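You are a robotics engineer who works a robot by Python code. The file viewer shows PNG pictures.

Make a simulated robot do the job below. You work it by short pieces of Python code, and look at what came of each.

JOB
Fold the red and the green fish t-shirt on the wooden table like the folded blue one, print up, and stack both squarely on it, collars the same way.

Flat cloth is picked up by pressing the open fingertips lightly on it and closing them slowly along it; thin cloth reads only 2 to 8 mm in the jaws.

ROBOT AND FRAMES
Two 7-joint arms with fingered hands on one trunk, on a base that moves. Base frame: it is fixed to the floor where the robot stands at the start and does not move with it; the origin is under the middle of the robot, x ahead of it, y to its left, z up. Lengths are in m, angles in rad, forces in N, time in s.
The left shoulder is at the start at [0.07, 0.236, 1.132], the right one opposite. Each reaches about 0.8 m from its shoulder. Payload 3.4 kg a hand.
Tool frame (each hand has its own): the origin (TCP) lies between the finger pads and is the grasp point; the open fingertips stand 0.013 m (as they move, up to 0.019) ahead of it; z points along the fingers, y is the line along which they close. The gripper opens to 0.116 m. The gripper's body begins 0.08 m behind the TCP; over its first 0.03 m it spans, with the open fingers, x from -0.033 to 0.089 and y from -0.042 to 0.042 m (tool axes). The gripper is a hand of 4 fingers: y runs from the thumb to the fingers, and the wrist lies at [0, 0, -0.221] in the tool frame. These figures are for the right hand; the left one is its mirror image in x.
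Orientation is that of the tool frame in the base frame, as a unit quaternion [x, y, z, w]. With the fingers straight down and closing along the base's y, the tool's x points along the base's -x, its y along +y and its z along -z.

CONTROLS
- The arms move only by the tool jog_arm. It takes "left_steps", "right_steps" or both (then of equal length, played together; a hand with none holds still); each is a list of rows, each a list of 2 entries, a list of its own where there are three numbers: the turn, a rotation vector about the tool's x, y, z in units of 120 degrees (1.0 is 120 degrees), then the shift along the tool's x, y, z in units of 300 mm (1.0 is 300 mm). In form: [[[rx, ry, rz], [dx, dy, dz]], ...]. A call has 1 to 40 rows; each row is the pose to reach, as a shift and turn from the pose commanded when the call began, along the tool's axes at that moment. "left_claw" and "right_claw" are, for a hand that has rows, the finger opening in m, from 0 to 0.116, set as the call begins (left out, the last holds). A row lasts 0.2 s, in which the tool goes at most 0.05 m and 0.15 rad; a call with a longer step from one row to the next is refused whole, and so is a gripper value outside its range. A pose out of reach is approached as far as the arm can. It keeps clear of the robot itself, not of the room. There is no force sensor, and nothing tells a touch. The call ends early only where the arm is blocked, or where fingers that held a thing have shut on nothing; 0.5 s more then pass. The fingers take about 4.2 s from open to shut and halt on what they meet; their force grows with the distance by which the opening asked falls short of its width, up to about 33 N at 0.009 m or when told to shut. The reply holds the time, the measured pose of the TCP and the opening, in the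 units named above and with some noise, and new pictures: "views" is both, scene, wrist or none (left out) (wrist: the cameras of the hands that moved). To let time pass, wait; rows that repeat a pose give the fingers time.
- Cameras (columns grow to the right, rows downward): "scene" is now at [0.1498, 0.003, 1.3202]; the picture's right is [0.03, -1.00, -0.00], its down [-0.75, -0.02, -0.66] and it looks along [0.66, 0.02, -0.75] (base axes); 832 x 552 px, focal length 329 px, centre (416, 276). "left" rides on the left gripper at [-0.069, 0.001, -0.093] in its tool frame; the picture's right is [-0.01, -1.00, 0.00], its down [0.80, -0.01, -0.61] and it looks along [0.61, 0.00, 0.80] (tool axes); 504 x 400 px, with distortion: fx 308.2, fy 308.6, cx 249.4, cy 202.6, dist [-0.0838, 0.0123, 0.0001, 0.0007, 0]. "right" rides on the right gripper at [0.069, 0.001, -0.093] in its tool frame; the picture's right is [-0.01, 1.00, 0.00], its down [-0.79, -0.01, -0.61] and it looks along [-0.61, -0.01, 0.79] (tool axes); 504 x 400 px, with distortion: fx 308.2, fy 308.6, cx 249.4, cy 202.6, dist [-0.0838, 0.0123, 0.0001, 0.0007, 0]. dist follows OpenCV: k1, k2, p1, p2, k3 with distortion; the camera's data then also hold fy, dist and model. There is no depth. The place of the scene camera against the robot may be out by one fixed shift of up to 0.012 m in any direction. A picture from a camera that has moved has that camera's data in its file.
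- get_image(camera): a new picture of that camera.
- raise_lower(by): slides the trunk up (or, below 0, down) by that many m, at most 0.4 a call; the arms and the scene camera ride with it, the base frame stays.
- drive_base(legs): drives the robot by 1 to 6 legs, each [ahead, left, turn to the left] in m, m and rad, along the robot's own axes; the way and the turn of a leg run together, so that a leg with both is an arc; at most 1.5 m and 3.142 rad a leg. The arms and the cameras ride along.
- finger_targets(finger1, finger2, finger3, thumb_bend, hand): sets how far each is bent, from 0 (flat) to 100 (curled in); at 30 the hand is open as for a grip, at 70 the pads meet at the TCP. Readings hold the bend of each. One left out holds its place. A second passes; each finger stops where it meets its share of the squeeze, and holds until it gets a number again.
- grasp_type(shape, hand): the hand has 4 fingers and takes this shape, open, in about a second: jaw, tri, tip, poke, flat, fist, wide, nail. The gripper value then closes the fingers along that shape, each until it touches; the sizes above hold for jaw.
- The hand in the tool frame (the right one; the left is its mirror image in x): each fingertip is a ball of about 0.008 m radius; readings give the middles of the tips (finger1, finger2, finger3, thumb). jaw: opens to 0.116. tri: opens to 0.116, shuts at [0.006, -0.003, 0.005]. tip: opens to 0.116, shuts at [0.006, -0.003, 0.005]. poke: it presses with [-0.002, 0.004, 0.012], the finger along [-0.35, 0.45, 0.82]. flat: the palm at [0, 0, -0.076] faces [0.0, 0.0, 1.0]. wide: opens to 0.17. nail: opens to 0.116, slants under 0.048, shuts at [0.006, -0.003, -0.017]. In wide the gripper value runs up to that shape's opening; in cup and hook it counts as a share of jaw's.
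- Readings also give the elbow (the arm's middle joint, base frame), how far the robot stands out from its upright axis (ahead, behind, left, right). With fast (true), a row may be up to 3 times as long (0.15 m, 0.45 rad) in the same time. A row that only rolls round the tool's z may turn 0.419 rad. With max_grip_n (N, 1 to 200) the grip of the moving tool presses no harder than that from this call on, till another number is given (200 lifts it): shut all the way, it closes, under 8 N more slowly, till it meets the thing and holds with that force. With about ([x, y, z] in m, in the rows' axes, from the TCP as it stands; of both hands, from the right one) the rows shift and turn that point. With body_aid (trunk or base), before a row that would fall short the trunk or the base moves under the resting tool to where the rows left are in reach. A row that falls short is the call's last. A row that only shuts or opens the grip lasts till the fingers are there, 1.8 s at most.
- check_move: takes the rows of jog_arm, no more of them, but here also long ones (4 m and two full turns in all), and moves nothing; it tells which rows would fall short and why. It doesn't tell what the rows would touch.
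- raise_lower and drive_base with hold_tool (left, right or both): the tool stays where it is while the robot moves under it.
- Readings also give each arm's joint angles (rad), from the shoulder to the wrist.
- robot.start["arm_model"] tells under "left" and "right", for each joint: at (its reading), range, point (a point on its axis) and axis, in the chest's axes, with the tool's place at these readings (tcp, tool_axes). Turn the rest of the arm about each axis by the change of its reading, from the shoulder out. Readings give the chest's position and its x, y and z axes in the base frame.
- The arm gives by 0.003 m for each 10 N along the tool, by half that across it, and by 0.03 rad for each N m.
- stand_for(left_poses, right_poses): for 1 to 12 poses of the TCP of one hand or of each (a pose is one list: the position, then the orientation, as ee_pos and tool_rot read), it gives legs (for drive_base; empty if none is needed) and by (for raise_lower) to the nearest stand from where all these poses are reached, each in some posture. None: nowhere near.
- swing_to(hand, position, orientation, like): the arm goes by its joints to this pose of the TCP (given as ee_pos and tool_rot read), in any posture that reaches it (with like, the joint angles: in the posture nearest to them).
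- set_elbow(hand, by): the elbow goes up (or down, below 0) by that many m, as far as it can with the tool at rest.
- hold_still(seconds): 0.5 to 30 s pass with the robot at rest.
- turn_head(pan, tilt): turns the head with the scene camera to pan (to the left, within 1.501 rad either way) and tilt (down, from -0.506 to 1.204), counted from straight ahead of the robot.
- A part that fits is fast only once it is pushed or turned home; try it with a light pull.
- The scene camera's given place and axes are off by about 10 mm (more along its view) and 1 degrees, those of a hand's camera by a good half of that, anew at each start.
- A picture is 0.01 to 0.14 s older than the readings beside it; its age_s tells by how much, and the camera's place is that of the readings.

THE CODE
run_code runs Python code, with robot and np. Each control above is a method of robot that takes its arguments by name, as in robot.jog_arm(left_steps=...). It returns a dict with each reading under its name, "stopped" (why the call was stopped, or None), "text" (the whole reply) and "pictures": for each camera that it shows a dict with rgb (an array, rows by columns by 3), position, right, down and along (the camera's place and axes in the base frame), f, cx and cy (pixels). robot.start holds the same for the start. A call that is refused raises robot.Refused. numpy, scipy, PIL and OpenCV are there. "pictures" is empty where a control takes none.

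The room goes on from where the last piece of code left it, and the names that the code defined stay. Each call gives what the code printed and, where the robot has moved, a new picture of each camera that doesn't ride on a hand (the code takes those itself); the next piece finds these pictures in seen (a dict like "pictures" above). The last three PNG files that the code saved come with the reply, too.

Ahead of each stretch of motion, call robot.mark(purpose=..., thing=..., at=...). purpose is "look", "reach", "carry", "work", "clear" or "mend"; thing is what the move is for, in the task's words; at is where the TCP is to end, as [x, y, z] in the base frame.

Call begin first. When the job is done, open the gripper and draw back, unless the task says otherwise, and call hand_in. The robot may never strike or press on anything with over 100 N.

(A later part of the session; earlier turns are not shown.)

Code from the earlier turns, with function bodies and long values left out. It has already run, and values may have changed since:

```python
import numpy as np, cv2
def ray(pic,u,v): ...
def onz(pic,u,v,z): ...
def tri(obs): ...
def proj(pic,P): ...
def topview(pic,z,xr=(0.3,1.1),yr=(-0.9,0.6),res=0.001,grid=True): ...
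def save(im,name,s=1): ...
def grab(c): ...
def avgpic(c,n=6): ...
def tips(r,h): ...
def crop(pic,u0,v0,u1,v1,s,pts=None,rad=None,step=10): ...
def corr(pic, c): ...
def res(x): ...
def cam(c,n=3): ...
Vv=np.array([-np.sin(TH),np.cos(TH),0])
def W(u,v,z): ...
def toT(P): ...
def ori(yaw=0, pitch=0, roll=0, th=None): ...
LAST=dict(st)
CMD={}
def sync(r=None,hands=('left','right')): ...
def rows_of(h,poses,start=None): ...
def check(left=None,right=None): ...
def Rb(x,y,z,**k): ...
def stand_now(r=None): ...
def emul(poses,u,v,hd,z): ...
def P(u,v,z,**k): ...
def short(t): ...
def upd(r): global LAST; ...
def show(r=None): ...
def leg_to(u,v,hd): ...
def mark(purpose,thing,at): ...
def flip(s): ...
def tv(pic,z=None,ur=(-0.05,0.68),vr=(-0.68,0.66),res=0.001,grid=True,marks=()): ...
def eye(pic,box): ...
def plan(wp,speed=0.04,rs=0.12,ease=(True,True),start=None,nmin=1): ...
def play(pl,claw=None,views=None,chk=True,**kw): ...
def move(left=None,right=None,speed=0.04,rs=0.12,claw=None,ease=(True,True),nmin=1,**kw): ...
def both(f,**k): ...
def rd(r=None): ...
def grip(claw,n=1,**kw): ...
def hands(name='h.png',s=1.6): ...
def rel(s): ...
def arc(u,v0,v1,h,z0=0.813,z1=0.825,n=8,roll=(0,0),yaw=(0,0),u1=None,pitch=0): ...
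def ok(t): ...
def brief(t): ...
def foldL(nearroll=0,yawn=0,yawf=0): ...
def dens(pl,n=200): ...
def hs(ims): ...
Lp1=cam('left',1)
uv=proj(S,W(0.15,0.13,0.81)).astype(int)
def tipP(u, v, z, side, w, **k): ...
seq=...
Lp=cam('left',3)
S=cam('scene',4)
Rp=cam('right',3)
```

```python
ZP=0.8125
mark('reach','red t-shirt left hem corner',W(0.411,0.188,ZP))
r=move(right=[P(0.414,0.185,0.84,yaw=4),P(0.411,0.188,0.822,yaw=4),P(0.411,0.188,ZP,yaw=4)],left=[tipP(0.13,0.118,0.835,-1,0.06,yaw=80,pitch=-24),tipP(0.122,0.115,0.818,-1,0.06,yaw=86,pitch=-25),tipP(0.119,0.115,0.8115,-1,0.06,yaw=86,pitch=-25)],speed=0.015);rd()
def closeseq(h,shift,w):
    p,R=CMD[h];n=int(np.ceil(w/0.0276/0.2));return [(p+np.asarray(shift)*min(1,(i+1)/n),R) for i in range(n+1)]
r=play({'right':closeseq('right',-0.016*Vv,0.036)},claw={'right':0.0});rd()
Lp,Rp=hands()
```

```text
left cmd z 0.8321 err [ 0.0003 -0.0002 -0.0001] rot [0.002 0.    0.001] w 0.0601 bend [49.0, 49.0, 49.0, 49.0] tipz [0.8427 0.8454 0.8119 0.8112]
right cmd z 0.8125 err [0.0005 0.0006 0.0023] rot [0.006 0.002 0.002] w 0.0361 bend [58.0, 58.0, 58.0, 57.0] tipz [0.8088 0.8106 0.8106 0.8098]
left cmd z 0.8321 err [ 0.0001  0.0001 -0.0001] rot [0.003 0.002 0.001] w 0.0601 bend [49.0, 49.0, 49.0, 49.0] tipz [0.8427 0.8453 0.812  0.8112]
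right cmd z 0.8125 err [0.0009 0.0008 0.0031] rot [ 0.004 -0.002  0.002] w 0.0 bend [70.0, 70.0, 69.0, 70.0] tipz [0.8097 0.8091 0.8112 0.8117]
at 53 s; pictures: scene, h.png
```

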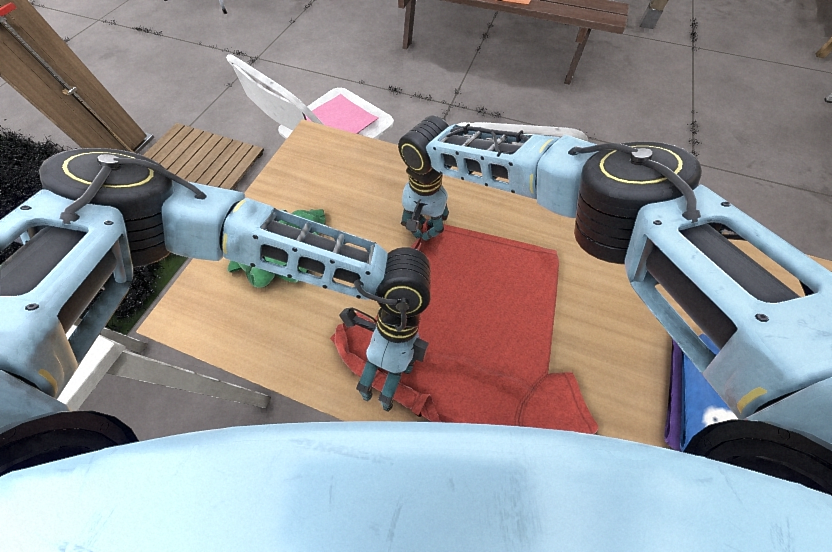

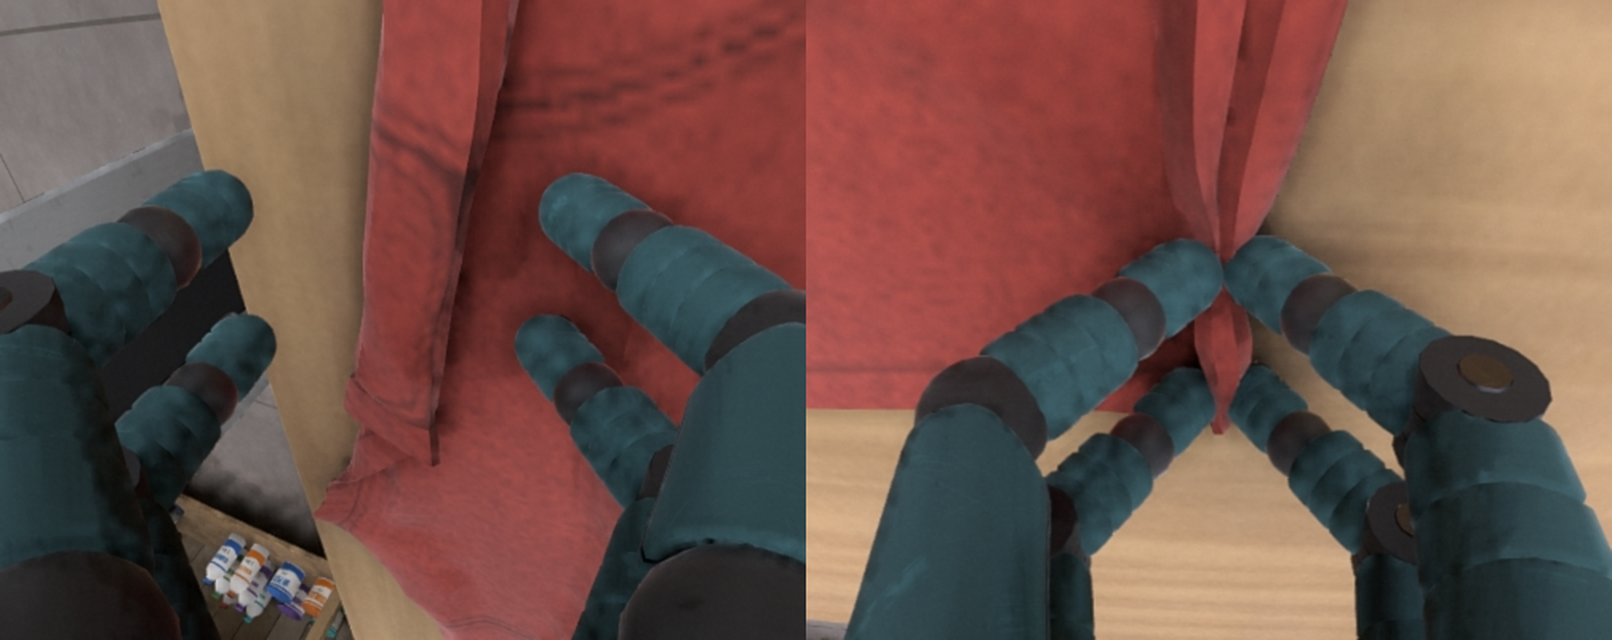

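```python
mark('work','red t-shirt: smooth the left shoulder',W(0.0,0.13,0.85))
r=move(left=[tipP(0.07,0.12,0.8115,-1,0.06,yaw=86,pitch=-29),tipP(0.03,0.126,0.8125,-1,0.06,yaw=86,pitch=-33),tipP(0.015,0.135,0.83,-1,0.06,yaw=84,pitch=-35),tipP(0.04,0.19,0.875,-1,0.06,yaw=65,pitch=-28),P(0.11,0.26,0.885,yaw=25,pitch=-10)],speed=0.022);rd()
Lp=cam('left',3);S=cam('scene',4)
save(hs([tv(Lp,0.802,ur=(-0.02,0.28),vr=(-0.05,0.32),res=0.0005),tv(S,0.802,ur=(-0.02,0.28),vr=(-0.05,0.32),res=0.0005)]),'t0.png');save(Lp['rgb'],'h.png',2)
```

```text
left cmd z 0.8850 err [ 0.0001  0.0009 -0.0001] rot [ 0.    -0.001 -0.001] w 0.0595 bend [49.0, 49.0, 50.0, 50.0] tipz [0.8795 0.8861 0.8806 0.8743]
right cmd z 0.8125 err [0.0002 0.001  0.0029] rot [0.004 0.    0.002] w 0.0 bend [70.0, 70.0, 69.0, 70.0] tipz [0.8096 0.8089 0.8109 0.8107]
at 57 s; pictures: scene, t0.png, h.png
```

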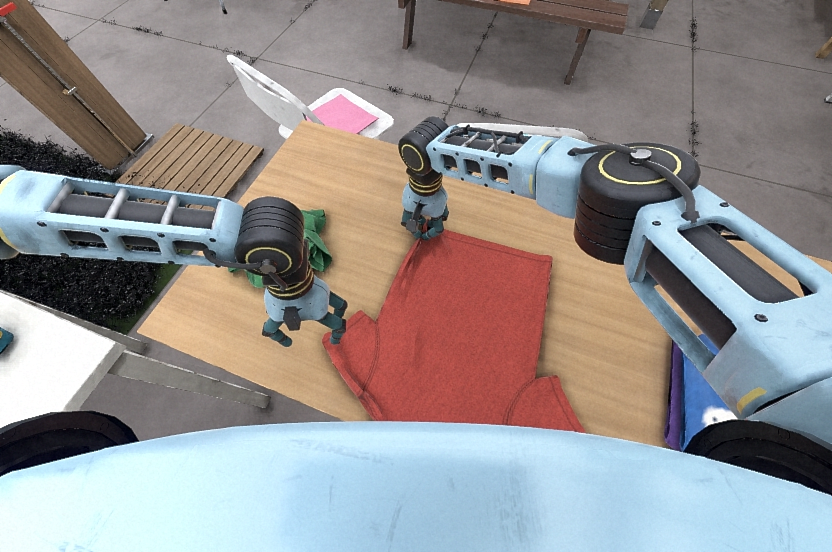

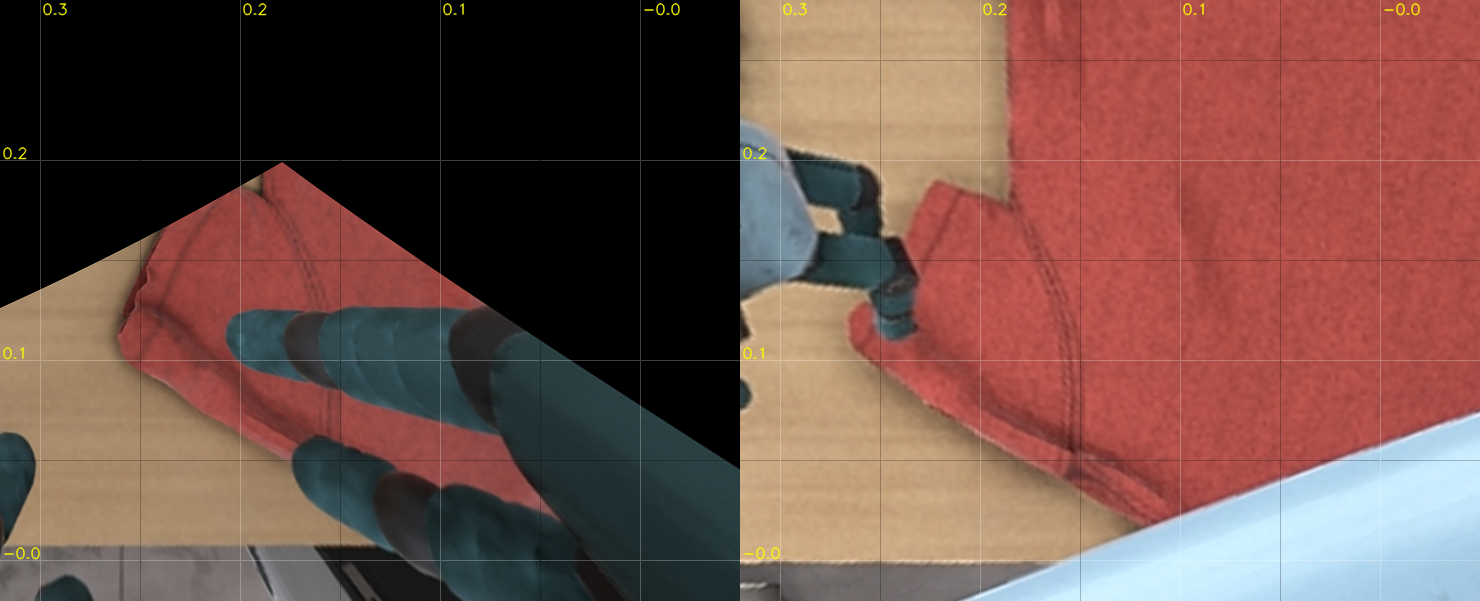

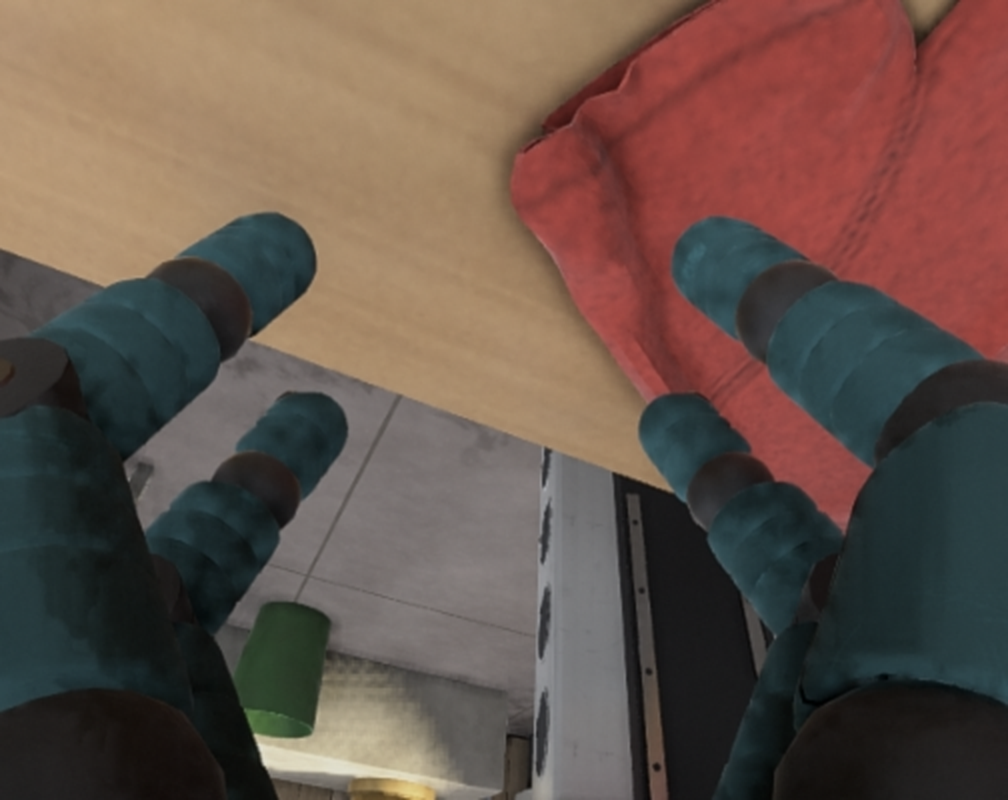

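```python
save(tv(S,0.802,ur=(-0.03,0.55),vr=(-0.3,0.32),res=0.0005),'t0.png')
```

```text
at 57 s; pictures: t0.png
```

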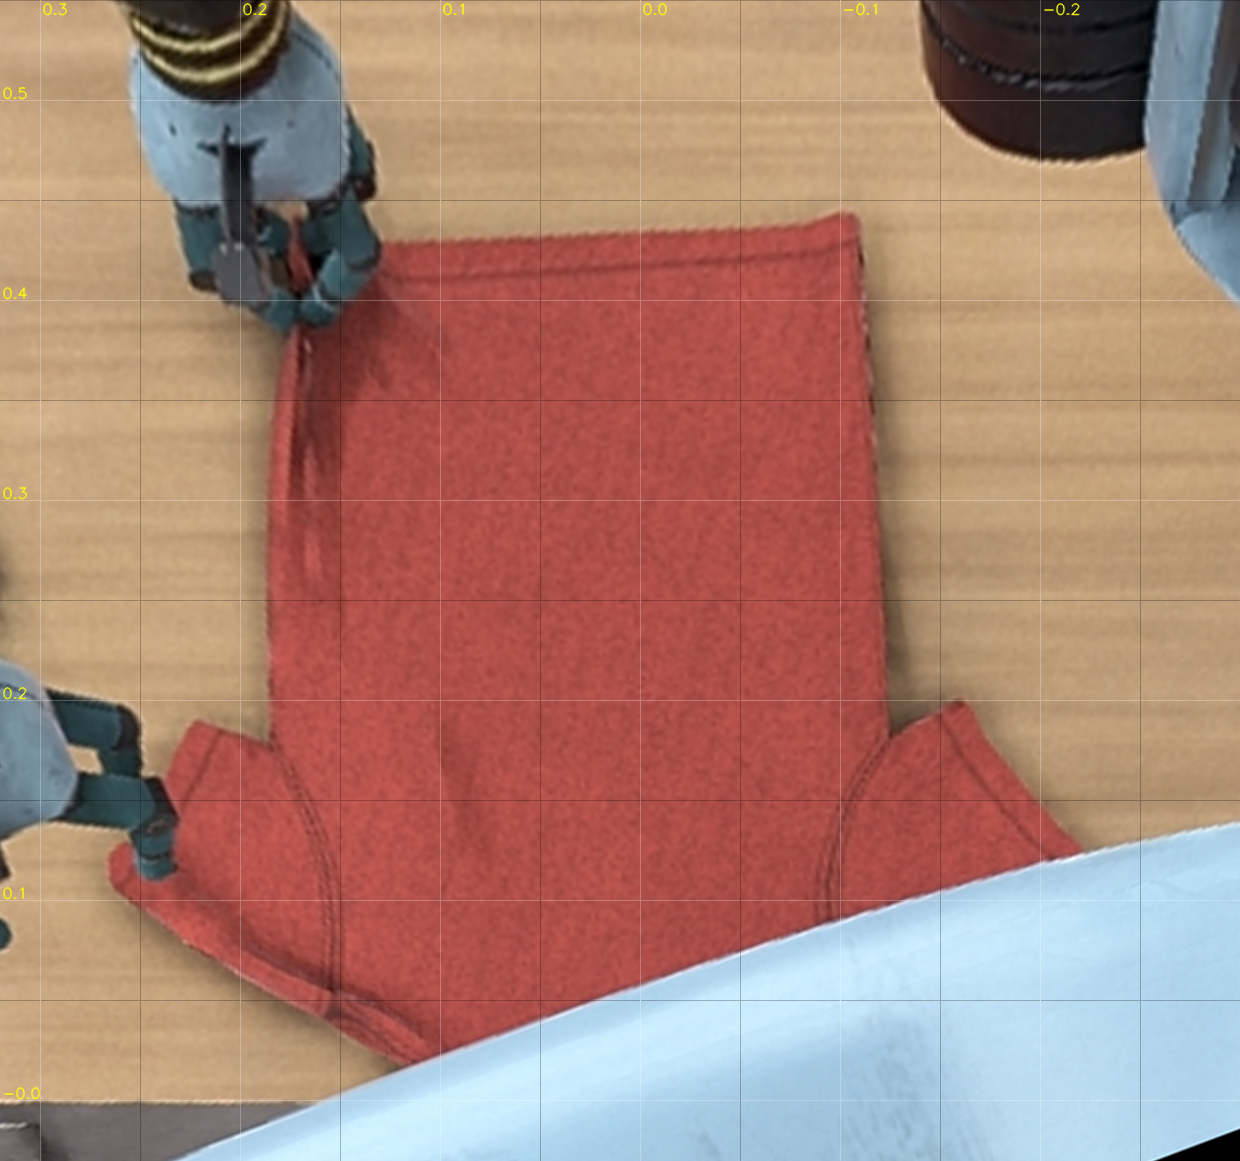

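```python
mark('reach','red t-shirt left cuff',W(0.135,0.238,ZP))
r=move(left=[P(0.13,0.242,0.85,yaw=-15),P(0.135,0.238,0.823,yaw=-28),P(0.135,0.238,ZP,yaw=-28)],speed=0.02,claw={'left':0.036});rd()
Lp0=cam('left',1)
ydir=lambda h: CMD[h][1].apply([0,1,0])*[1,1,0]
r=play({'left':closeseq('left',-0.016*ydir('left'),0.036)},claw={'left':0.0});rd()
Lp=cam('left',1);save(hs([Lp0['rgb'],Lp['rgb']]),'h.png',1.6);print(toT(CMD['left'][0]),toT(CMD['right'][0]))
```

```text
left cmd z 0.8125 err [-0.0004 -0.0004  0.0019] rot [0.006 0.001 0.   ] w 0.0361 bend [58.0, 58.0, 58.0, 58.0] tipz [0.809  0.811  0.8108 0.8109]
right cmd z 0.8125 err [0.0001 0.0009 0.0029] rot [0.002 0.    0.002] w 0.0 bend [70.0, 70.0, 69.0, 70.0] tipz [0.8096 0.8089 0.8109 0.8107]
left cmd z 0.8125 err [-0.0002 -0.0004  0.0029] rot [ 0.006  0.001 -0.002] w 0.0 bend [69.0, 71.0, 69.0, 70.0] tipz [0.8091 0.8103 0.8102 0.8109]
right cmd z 0.8125 err [0.0002 0.0008 0.0029] rot [0.002 0.    0.002] w 0.0 bend [70.0, 70.0, 69.0, 70.0] tipz [0.8096 0.8089 0.8109 0.8107]
[0.1275 0.2239 0.8125] [0.411  0.172  0.8125]
at 62 s; pictures: scene, h.png
```

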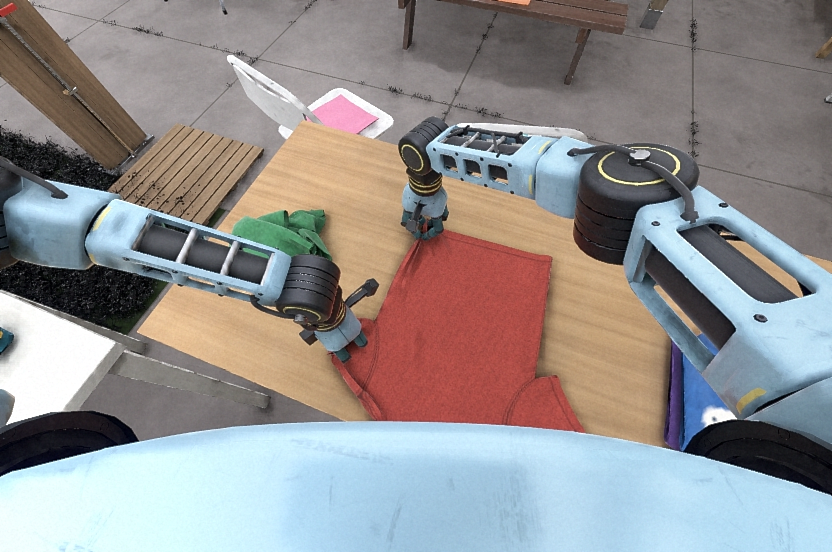

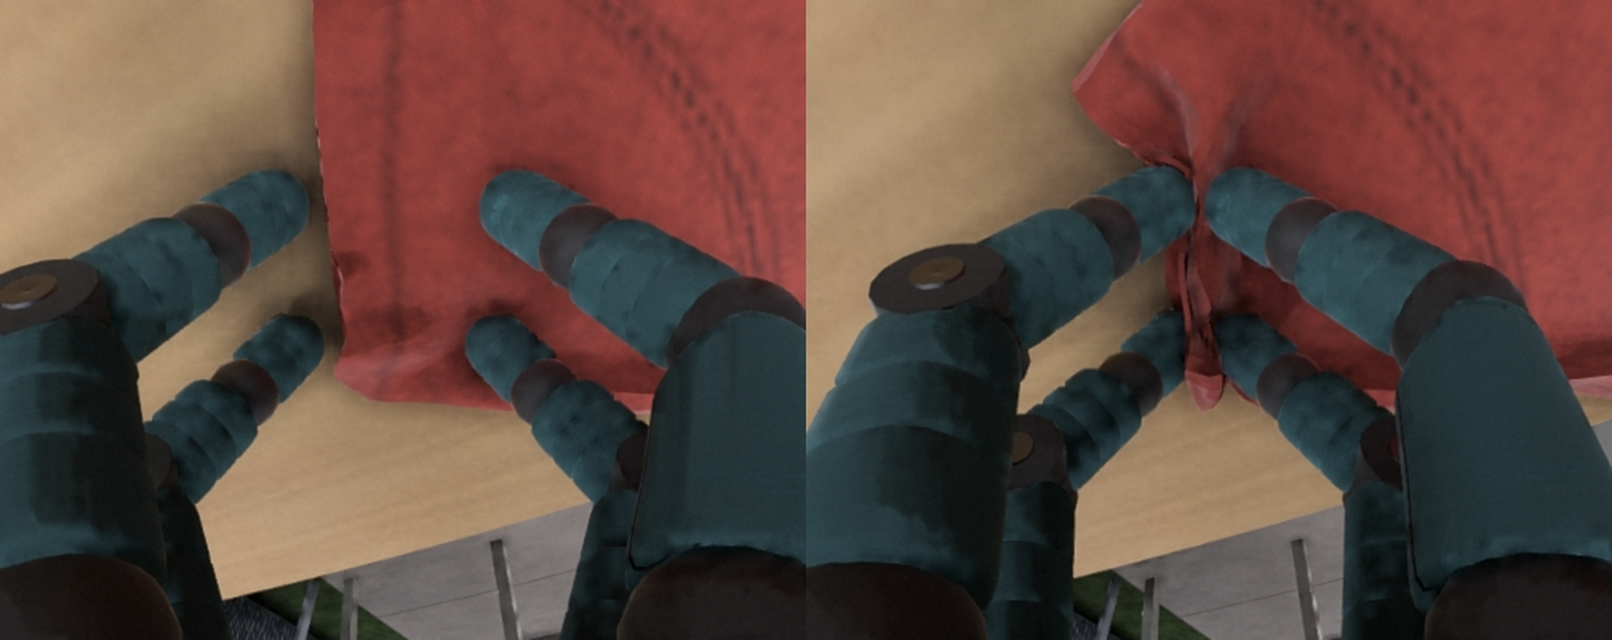

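```python
mark('work','red t-shirt: fold the left side in',W(0.135,0.02,0.826))
Lw=arc(0.1275,0.224,0.018,0.078,z0=ZP,z1=0.826,yaw=(-28,30),u1=0.134,n=10)
Rw=arc(0.411,0.172,0.089,0.03,z0=ZP,z1=0.829,yaw=(4,0),roll=(0,20),u1=0.414,n=10)
r=move(left=Lw,right=Rw,speed=0.02);rd()
Lp,Rp=hands();S=cam('scene',3);save(tv(S,0.805,ur=(-0.03,0.55),vr=(-0.3,0.32),res=0.0006),'t0.png')
```

```text
left cmd z 0.8260 err [ 0.0007  0.0005 -0.0003] rot [ 0.002  0.001 -0.003] w 0.0 bend [69.0, 71.0, 69.0, 71.0] tipz [0.8195 0.8206 0.8212 0.8214]
right cmd z 0.8290 err [ 0.0002  0.0006 -0.0004] rot [ 0.001  0.004 -0.   ] w 0.0 bend [70.0, 70.0, 70.0, 70.0] tipz [0.8257 0.825  0.8213 0.8216]
at 67 s; pictures: scene, h.png, t0.png
```

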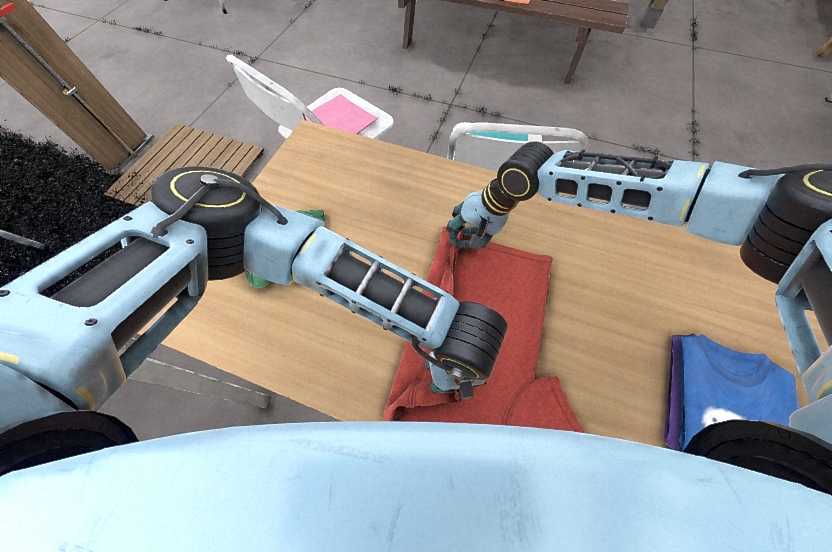

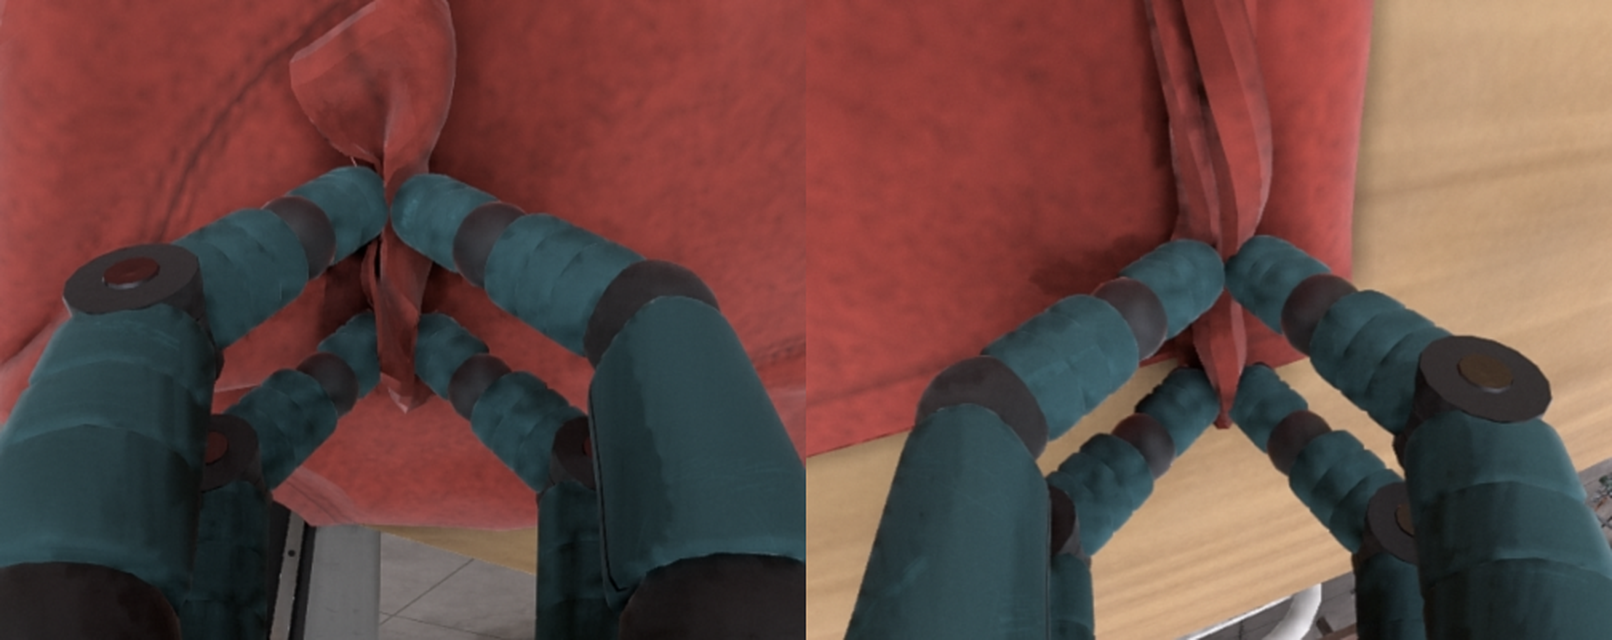

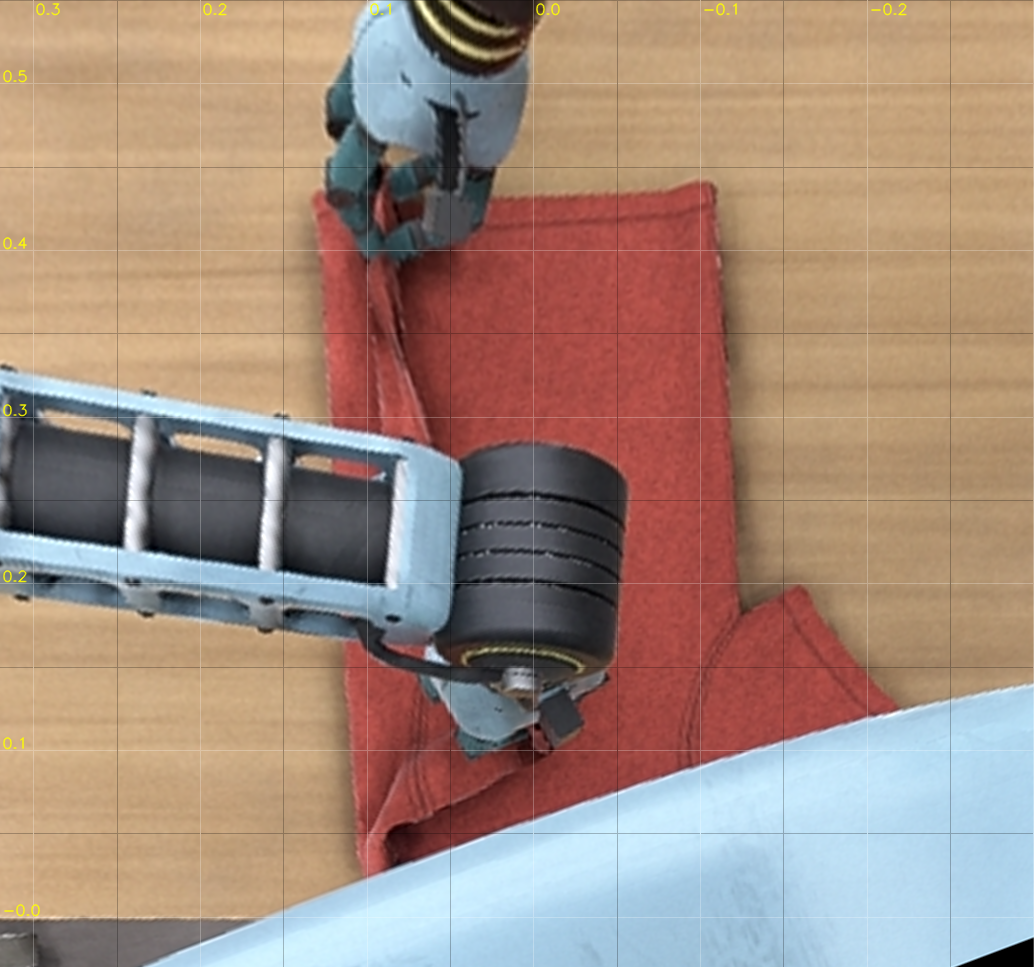

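```python
save(tv(Lp,0.803,ur=(-0.05,0.2),vr=(-0.15,0.15),res=0.0004),'t1.png')
def relseq(h,d,drop=0.004,n=5,open_shift=0.012,stroke=0.022):
    p,R=CMD[h];d=np.asarray(d,float);Z=np.array([0,0,1.]);out=[]
    for i in range(1,n+1): out.append((p+d*open_shift*i/n-Z*drop*i/n,R))
    q=out[-1][0]
    out+=[(q+d*stroke*0.5+Z*0.001,R),(q+d*stroke+Z*0.006,R),(q+d*(stroke+0.006)+Z*0.02,R)]
    return out
def cont(seqs,wp,**k):
    pl=plan(wp,start={h:seqs[h][-1] for h in seqs},ease=(False,True),**k)
    return {h:seqs[h]+pl[h] for h in seqs}
mark('clear','red t-shirt',W(0.25,0.14,0.90))
sq={'left':relseq('left',-ydir('left')),'right':relseq('right',-Vv,drop=0.005)}
pl=cont(sq,{'left':[P(0.16,0.0,0.875,yaw=25),P(0.25,0.14,0.90,yaw=20)],'right':[P(0.405,0.02,0.88,roll=15),P(0.36,-0.10,0.90,yaw=20)]})
r=play(pl,claw={'left':0.036,'right':0.036});rd()
S=cam('scene',3);save(tv(S,0.805,ur=(-0.03,0.55),vr=(-0.3,0.32),res=0.0006),'t0.png');Lp,Rp=hands()
```

```text
left cmd z 0.9000 err [0.0007 0.0011 0.    ] rot [ 0.002  0.002 -0.004] w 0.0374 bend [57.0, 57.0, 58.0, 57.0] tipz [0.8948 0.8965 0.8959 0.8963]
right cmd z 0.9000 err [ 0.0007  0.0007 -0.0011] rot [-0.004 -0.001 -0.002] w 0.0354 bend [58.0, 57.0, 58.0, 58.0] tipz [0.8938 0.8941 0.8935 0.8939]
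at 70 s; pictures: scene, t1.png, t0.png, h.png
```

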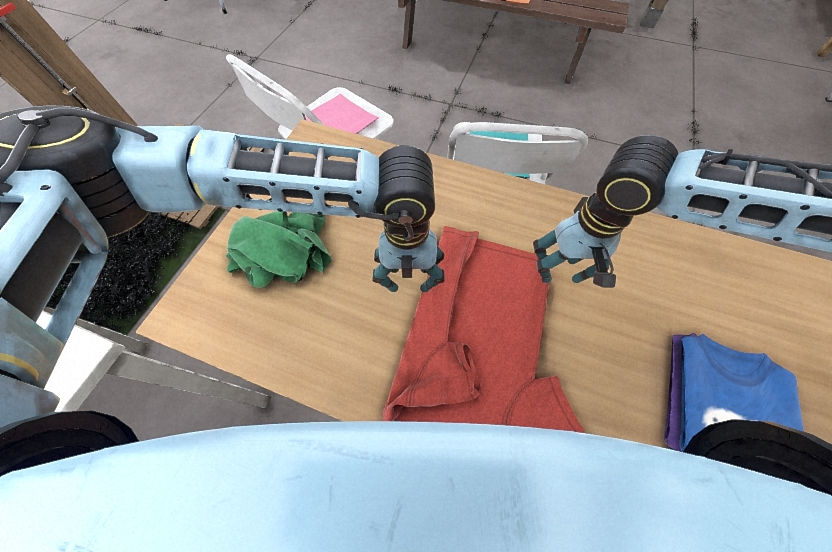

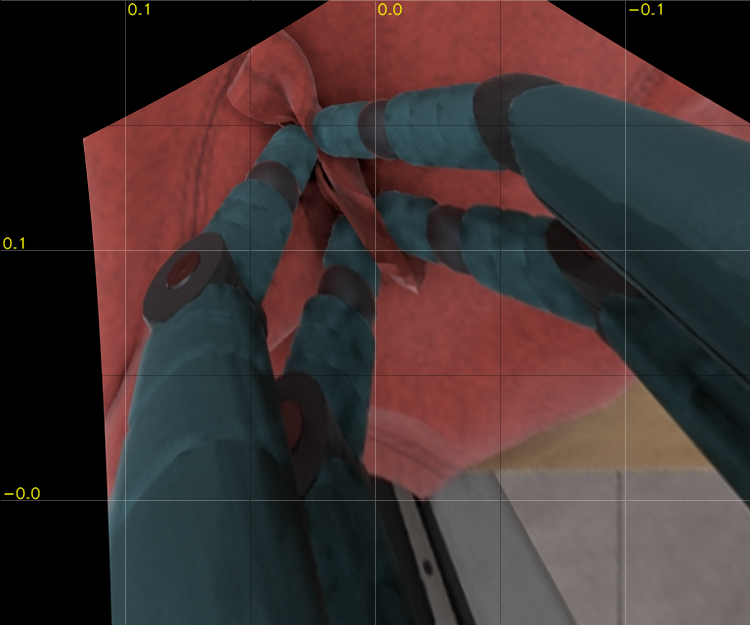

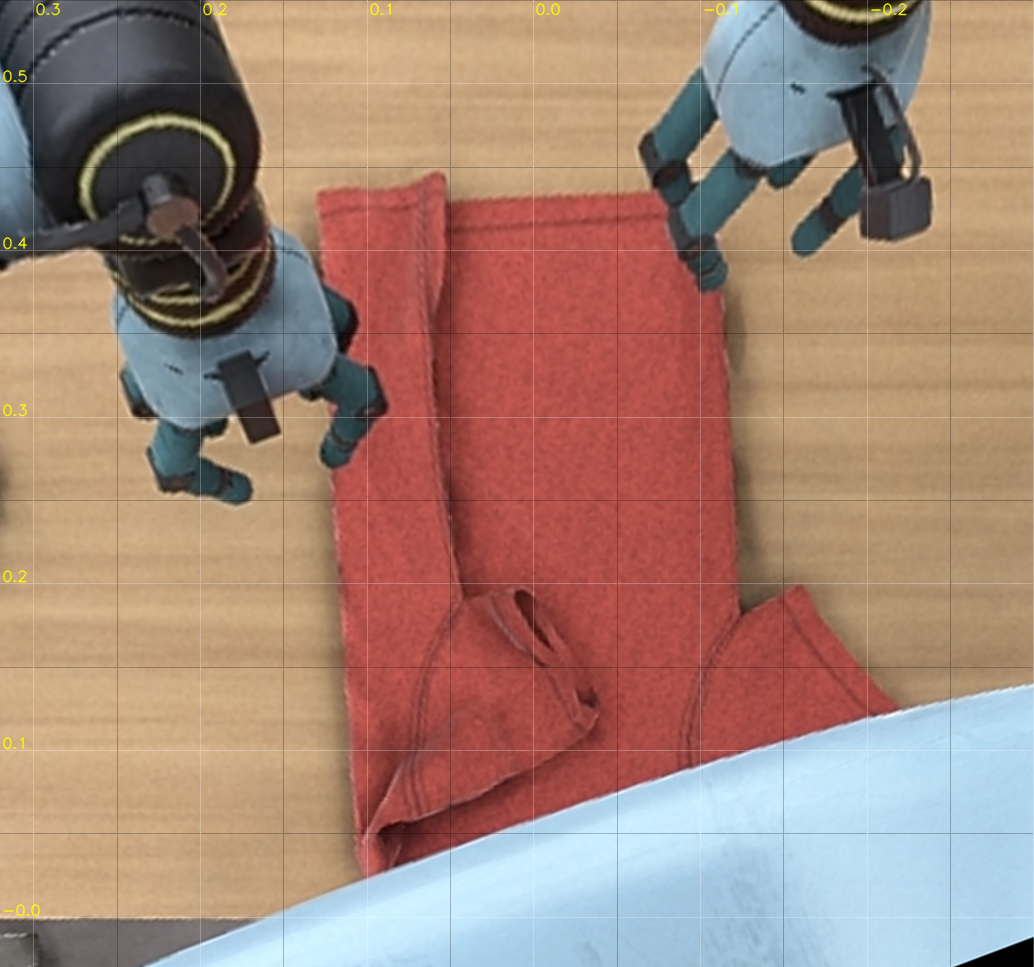

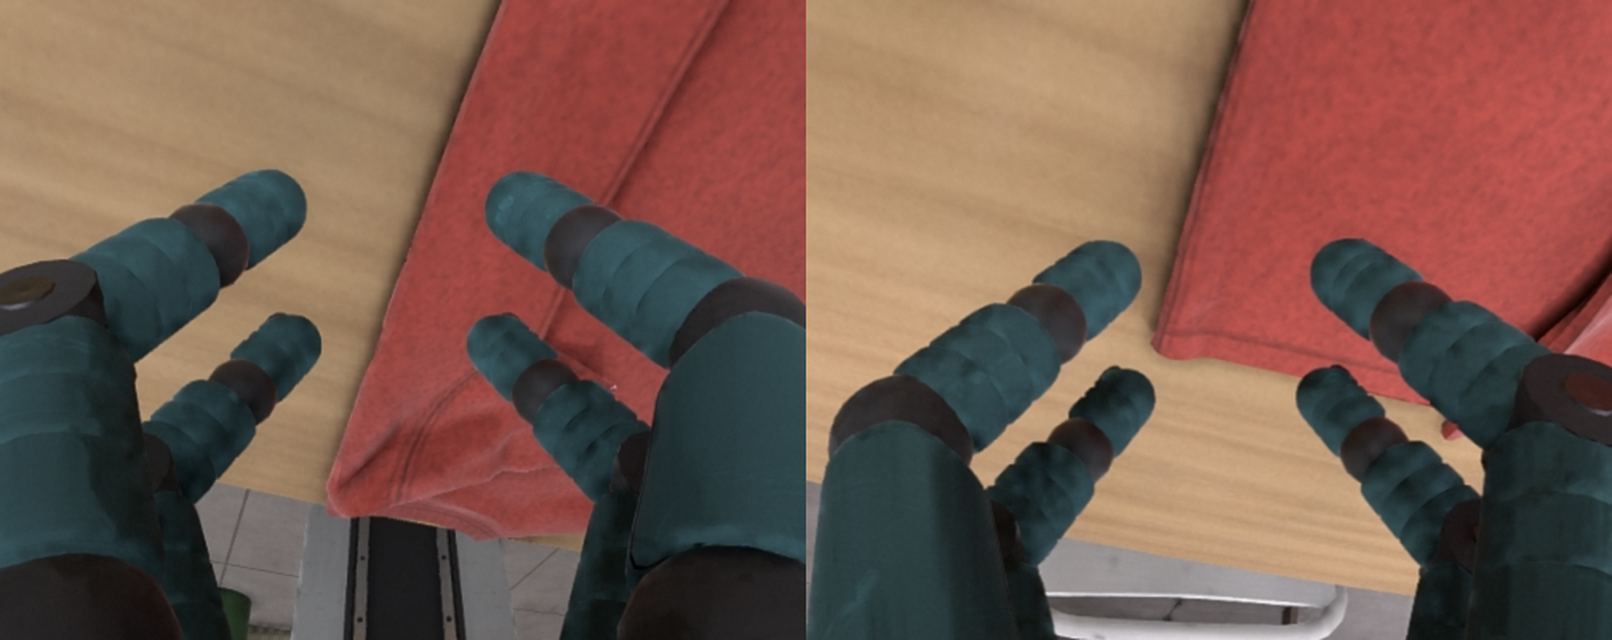

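```python
mark('reach','red t-shirt right cuff and hem corner',W(0.14,-0.18,ZP))
r=upd(robot.drive_base(legs=[leg_to(-0.12,0.025,-20)]));sync();show()
S=cam('scene',4);save(tv(S,0.804,ur=(-0.03,0.55),vr=(-0.3,0.32),res=0.0005),'t0.png');Lp,Rp=hands()
```

```text
left T [ 0.2359 -0.0919  0.8995] err [0. 0. 0.] rot err 0.000 w 0.0374 bend [57.0, 57.0, 58.0, 57.0] q [ 1.4   0.37 -1.75  1.86 -1.79  1.39 -0.04]
right T [ 0.1651 -0.3465  0.8995] err [0. 0. 0.] rot err 0.000 w 0.0354 bend [58.0, 57.0, 58.0, 58.0] q [ 1.54  1.14 -1.91  2.08  1.38 -1.26 -0.6 ]
t 72.6 stand [-0.1184  0.0237  1.2329] hd -20.0
at 73 s; pictures: scene, t0.png, h.png
```

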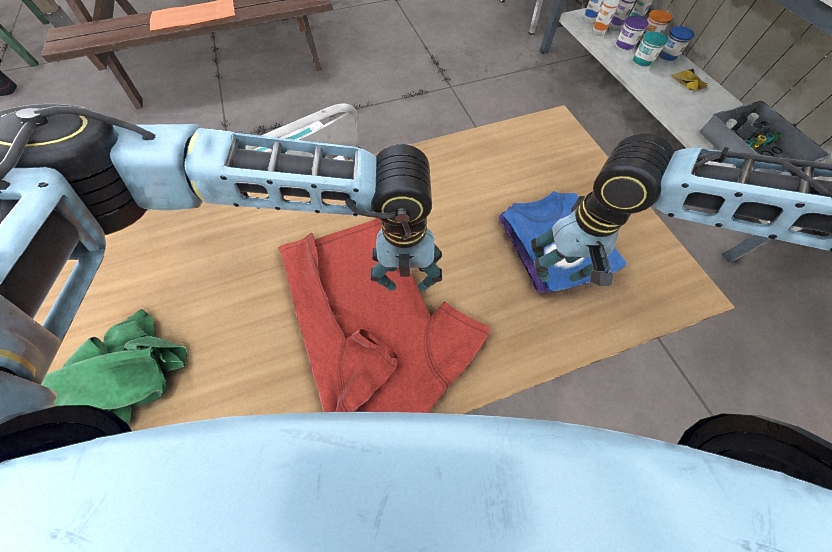

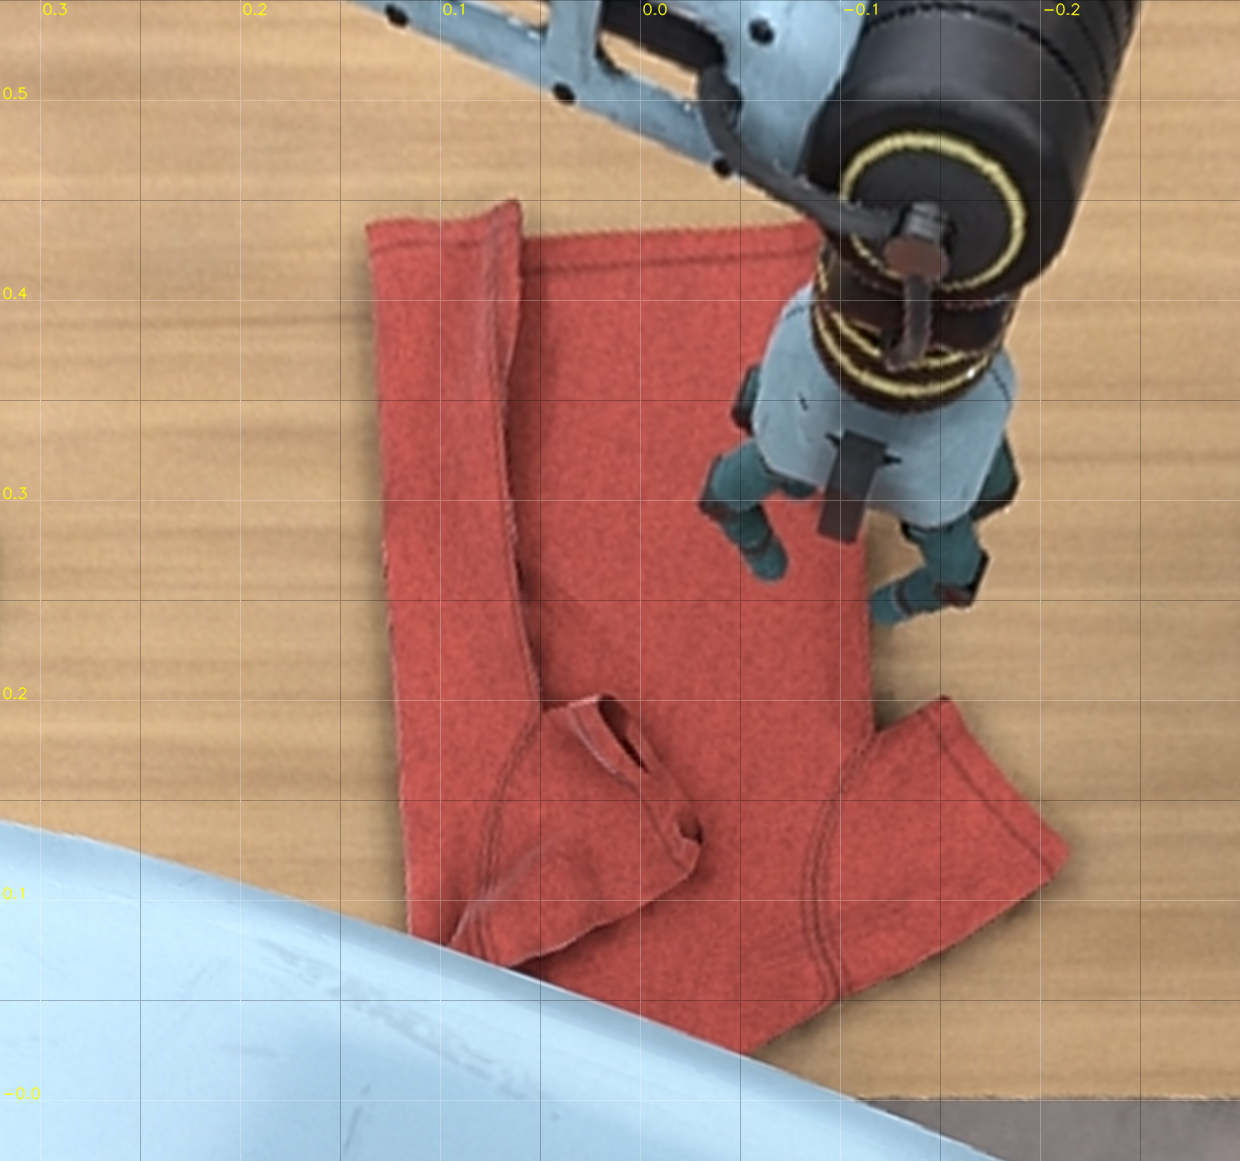

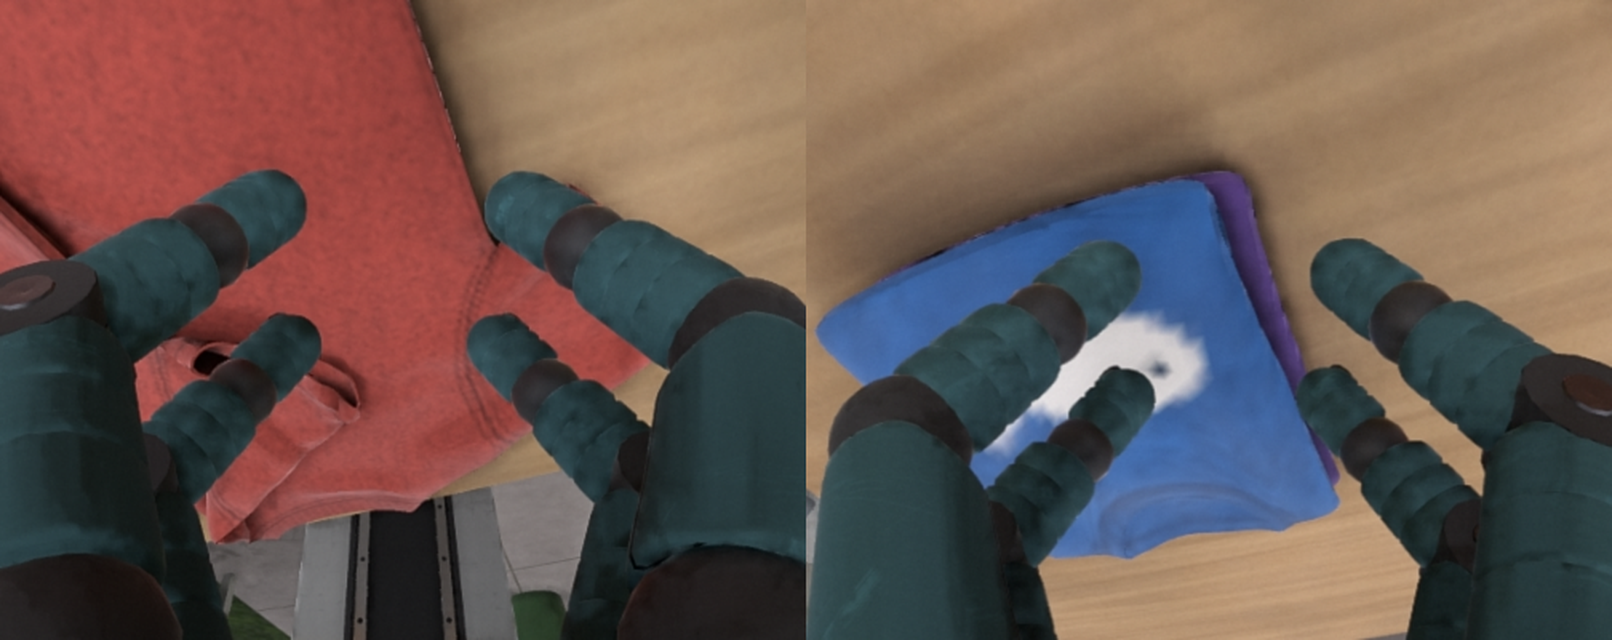

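```python
Lp=cam('left',4);Rp=cam('right',4)
a=tv(Lp,0.804,ur=(-0.03,0.36),vr=(-0.25,0.15),res=0.0005);b=tv(S,0.804,ur=(-0.03,0.36),vr=(-0.25,0.15),res=0.0005)
save(hs([a,b]),'t0.png')
a=tv(Rp,0.836,ur=(0.1,0.4),vr=(-0.58,-0.28),res=0.0004);b=tv(S,0.836,ur=(0.1,0.4),vr=(-0.58,-0.28),res=0.0004)
save(hs([a,b]),'t1.png')
T=np.vstack([tips(LAST,'left'),tips(LAST,'right')]);save(crop(S,350,200,640,310,5,T,0.008),'a.png')
```

```text
at 73 s; pictures: t0.png, t1.png, a.png
```

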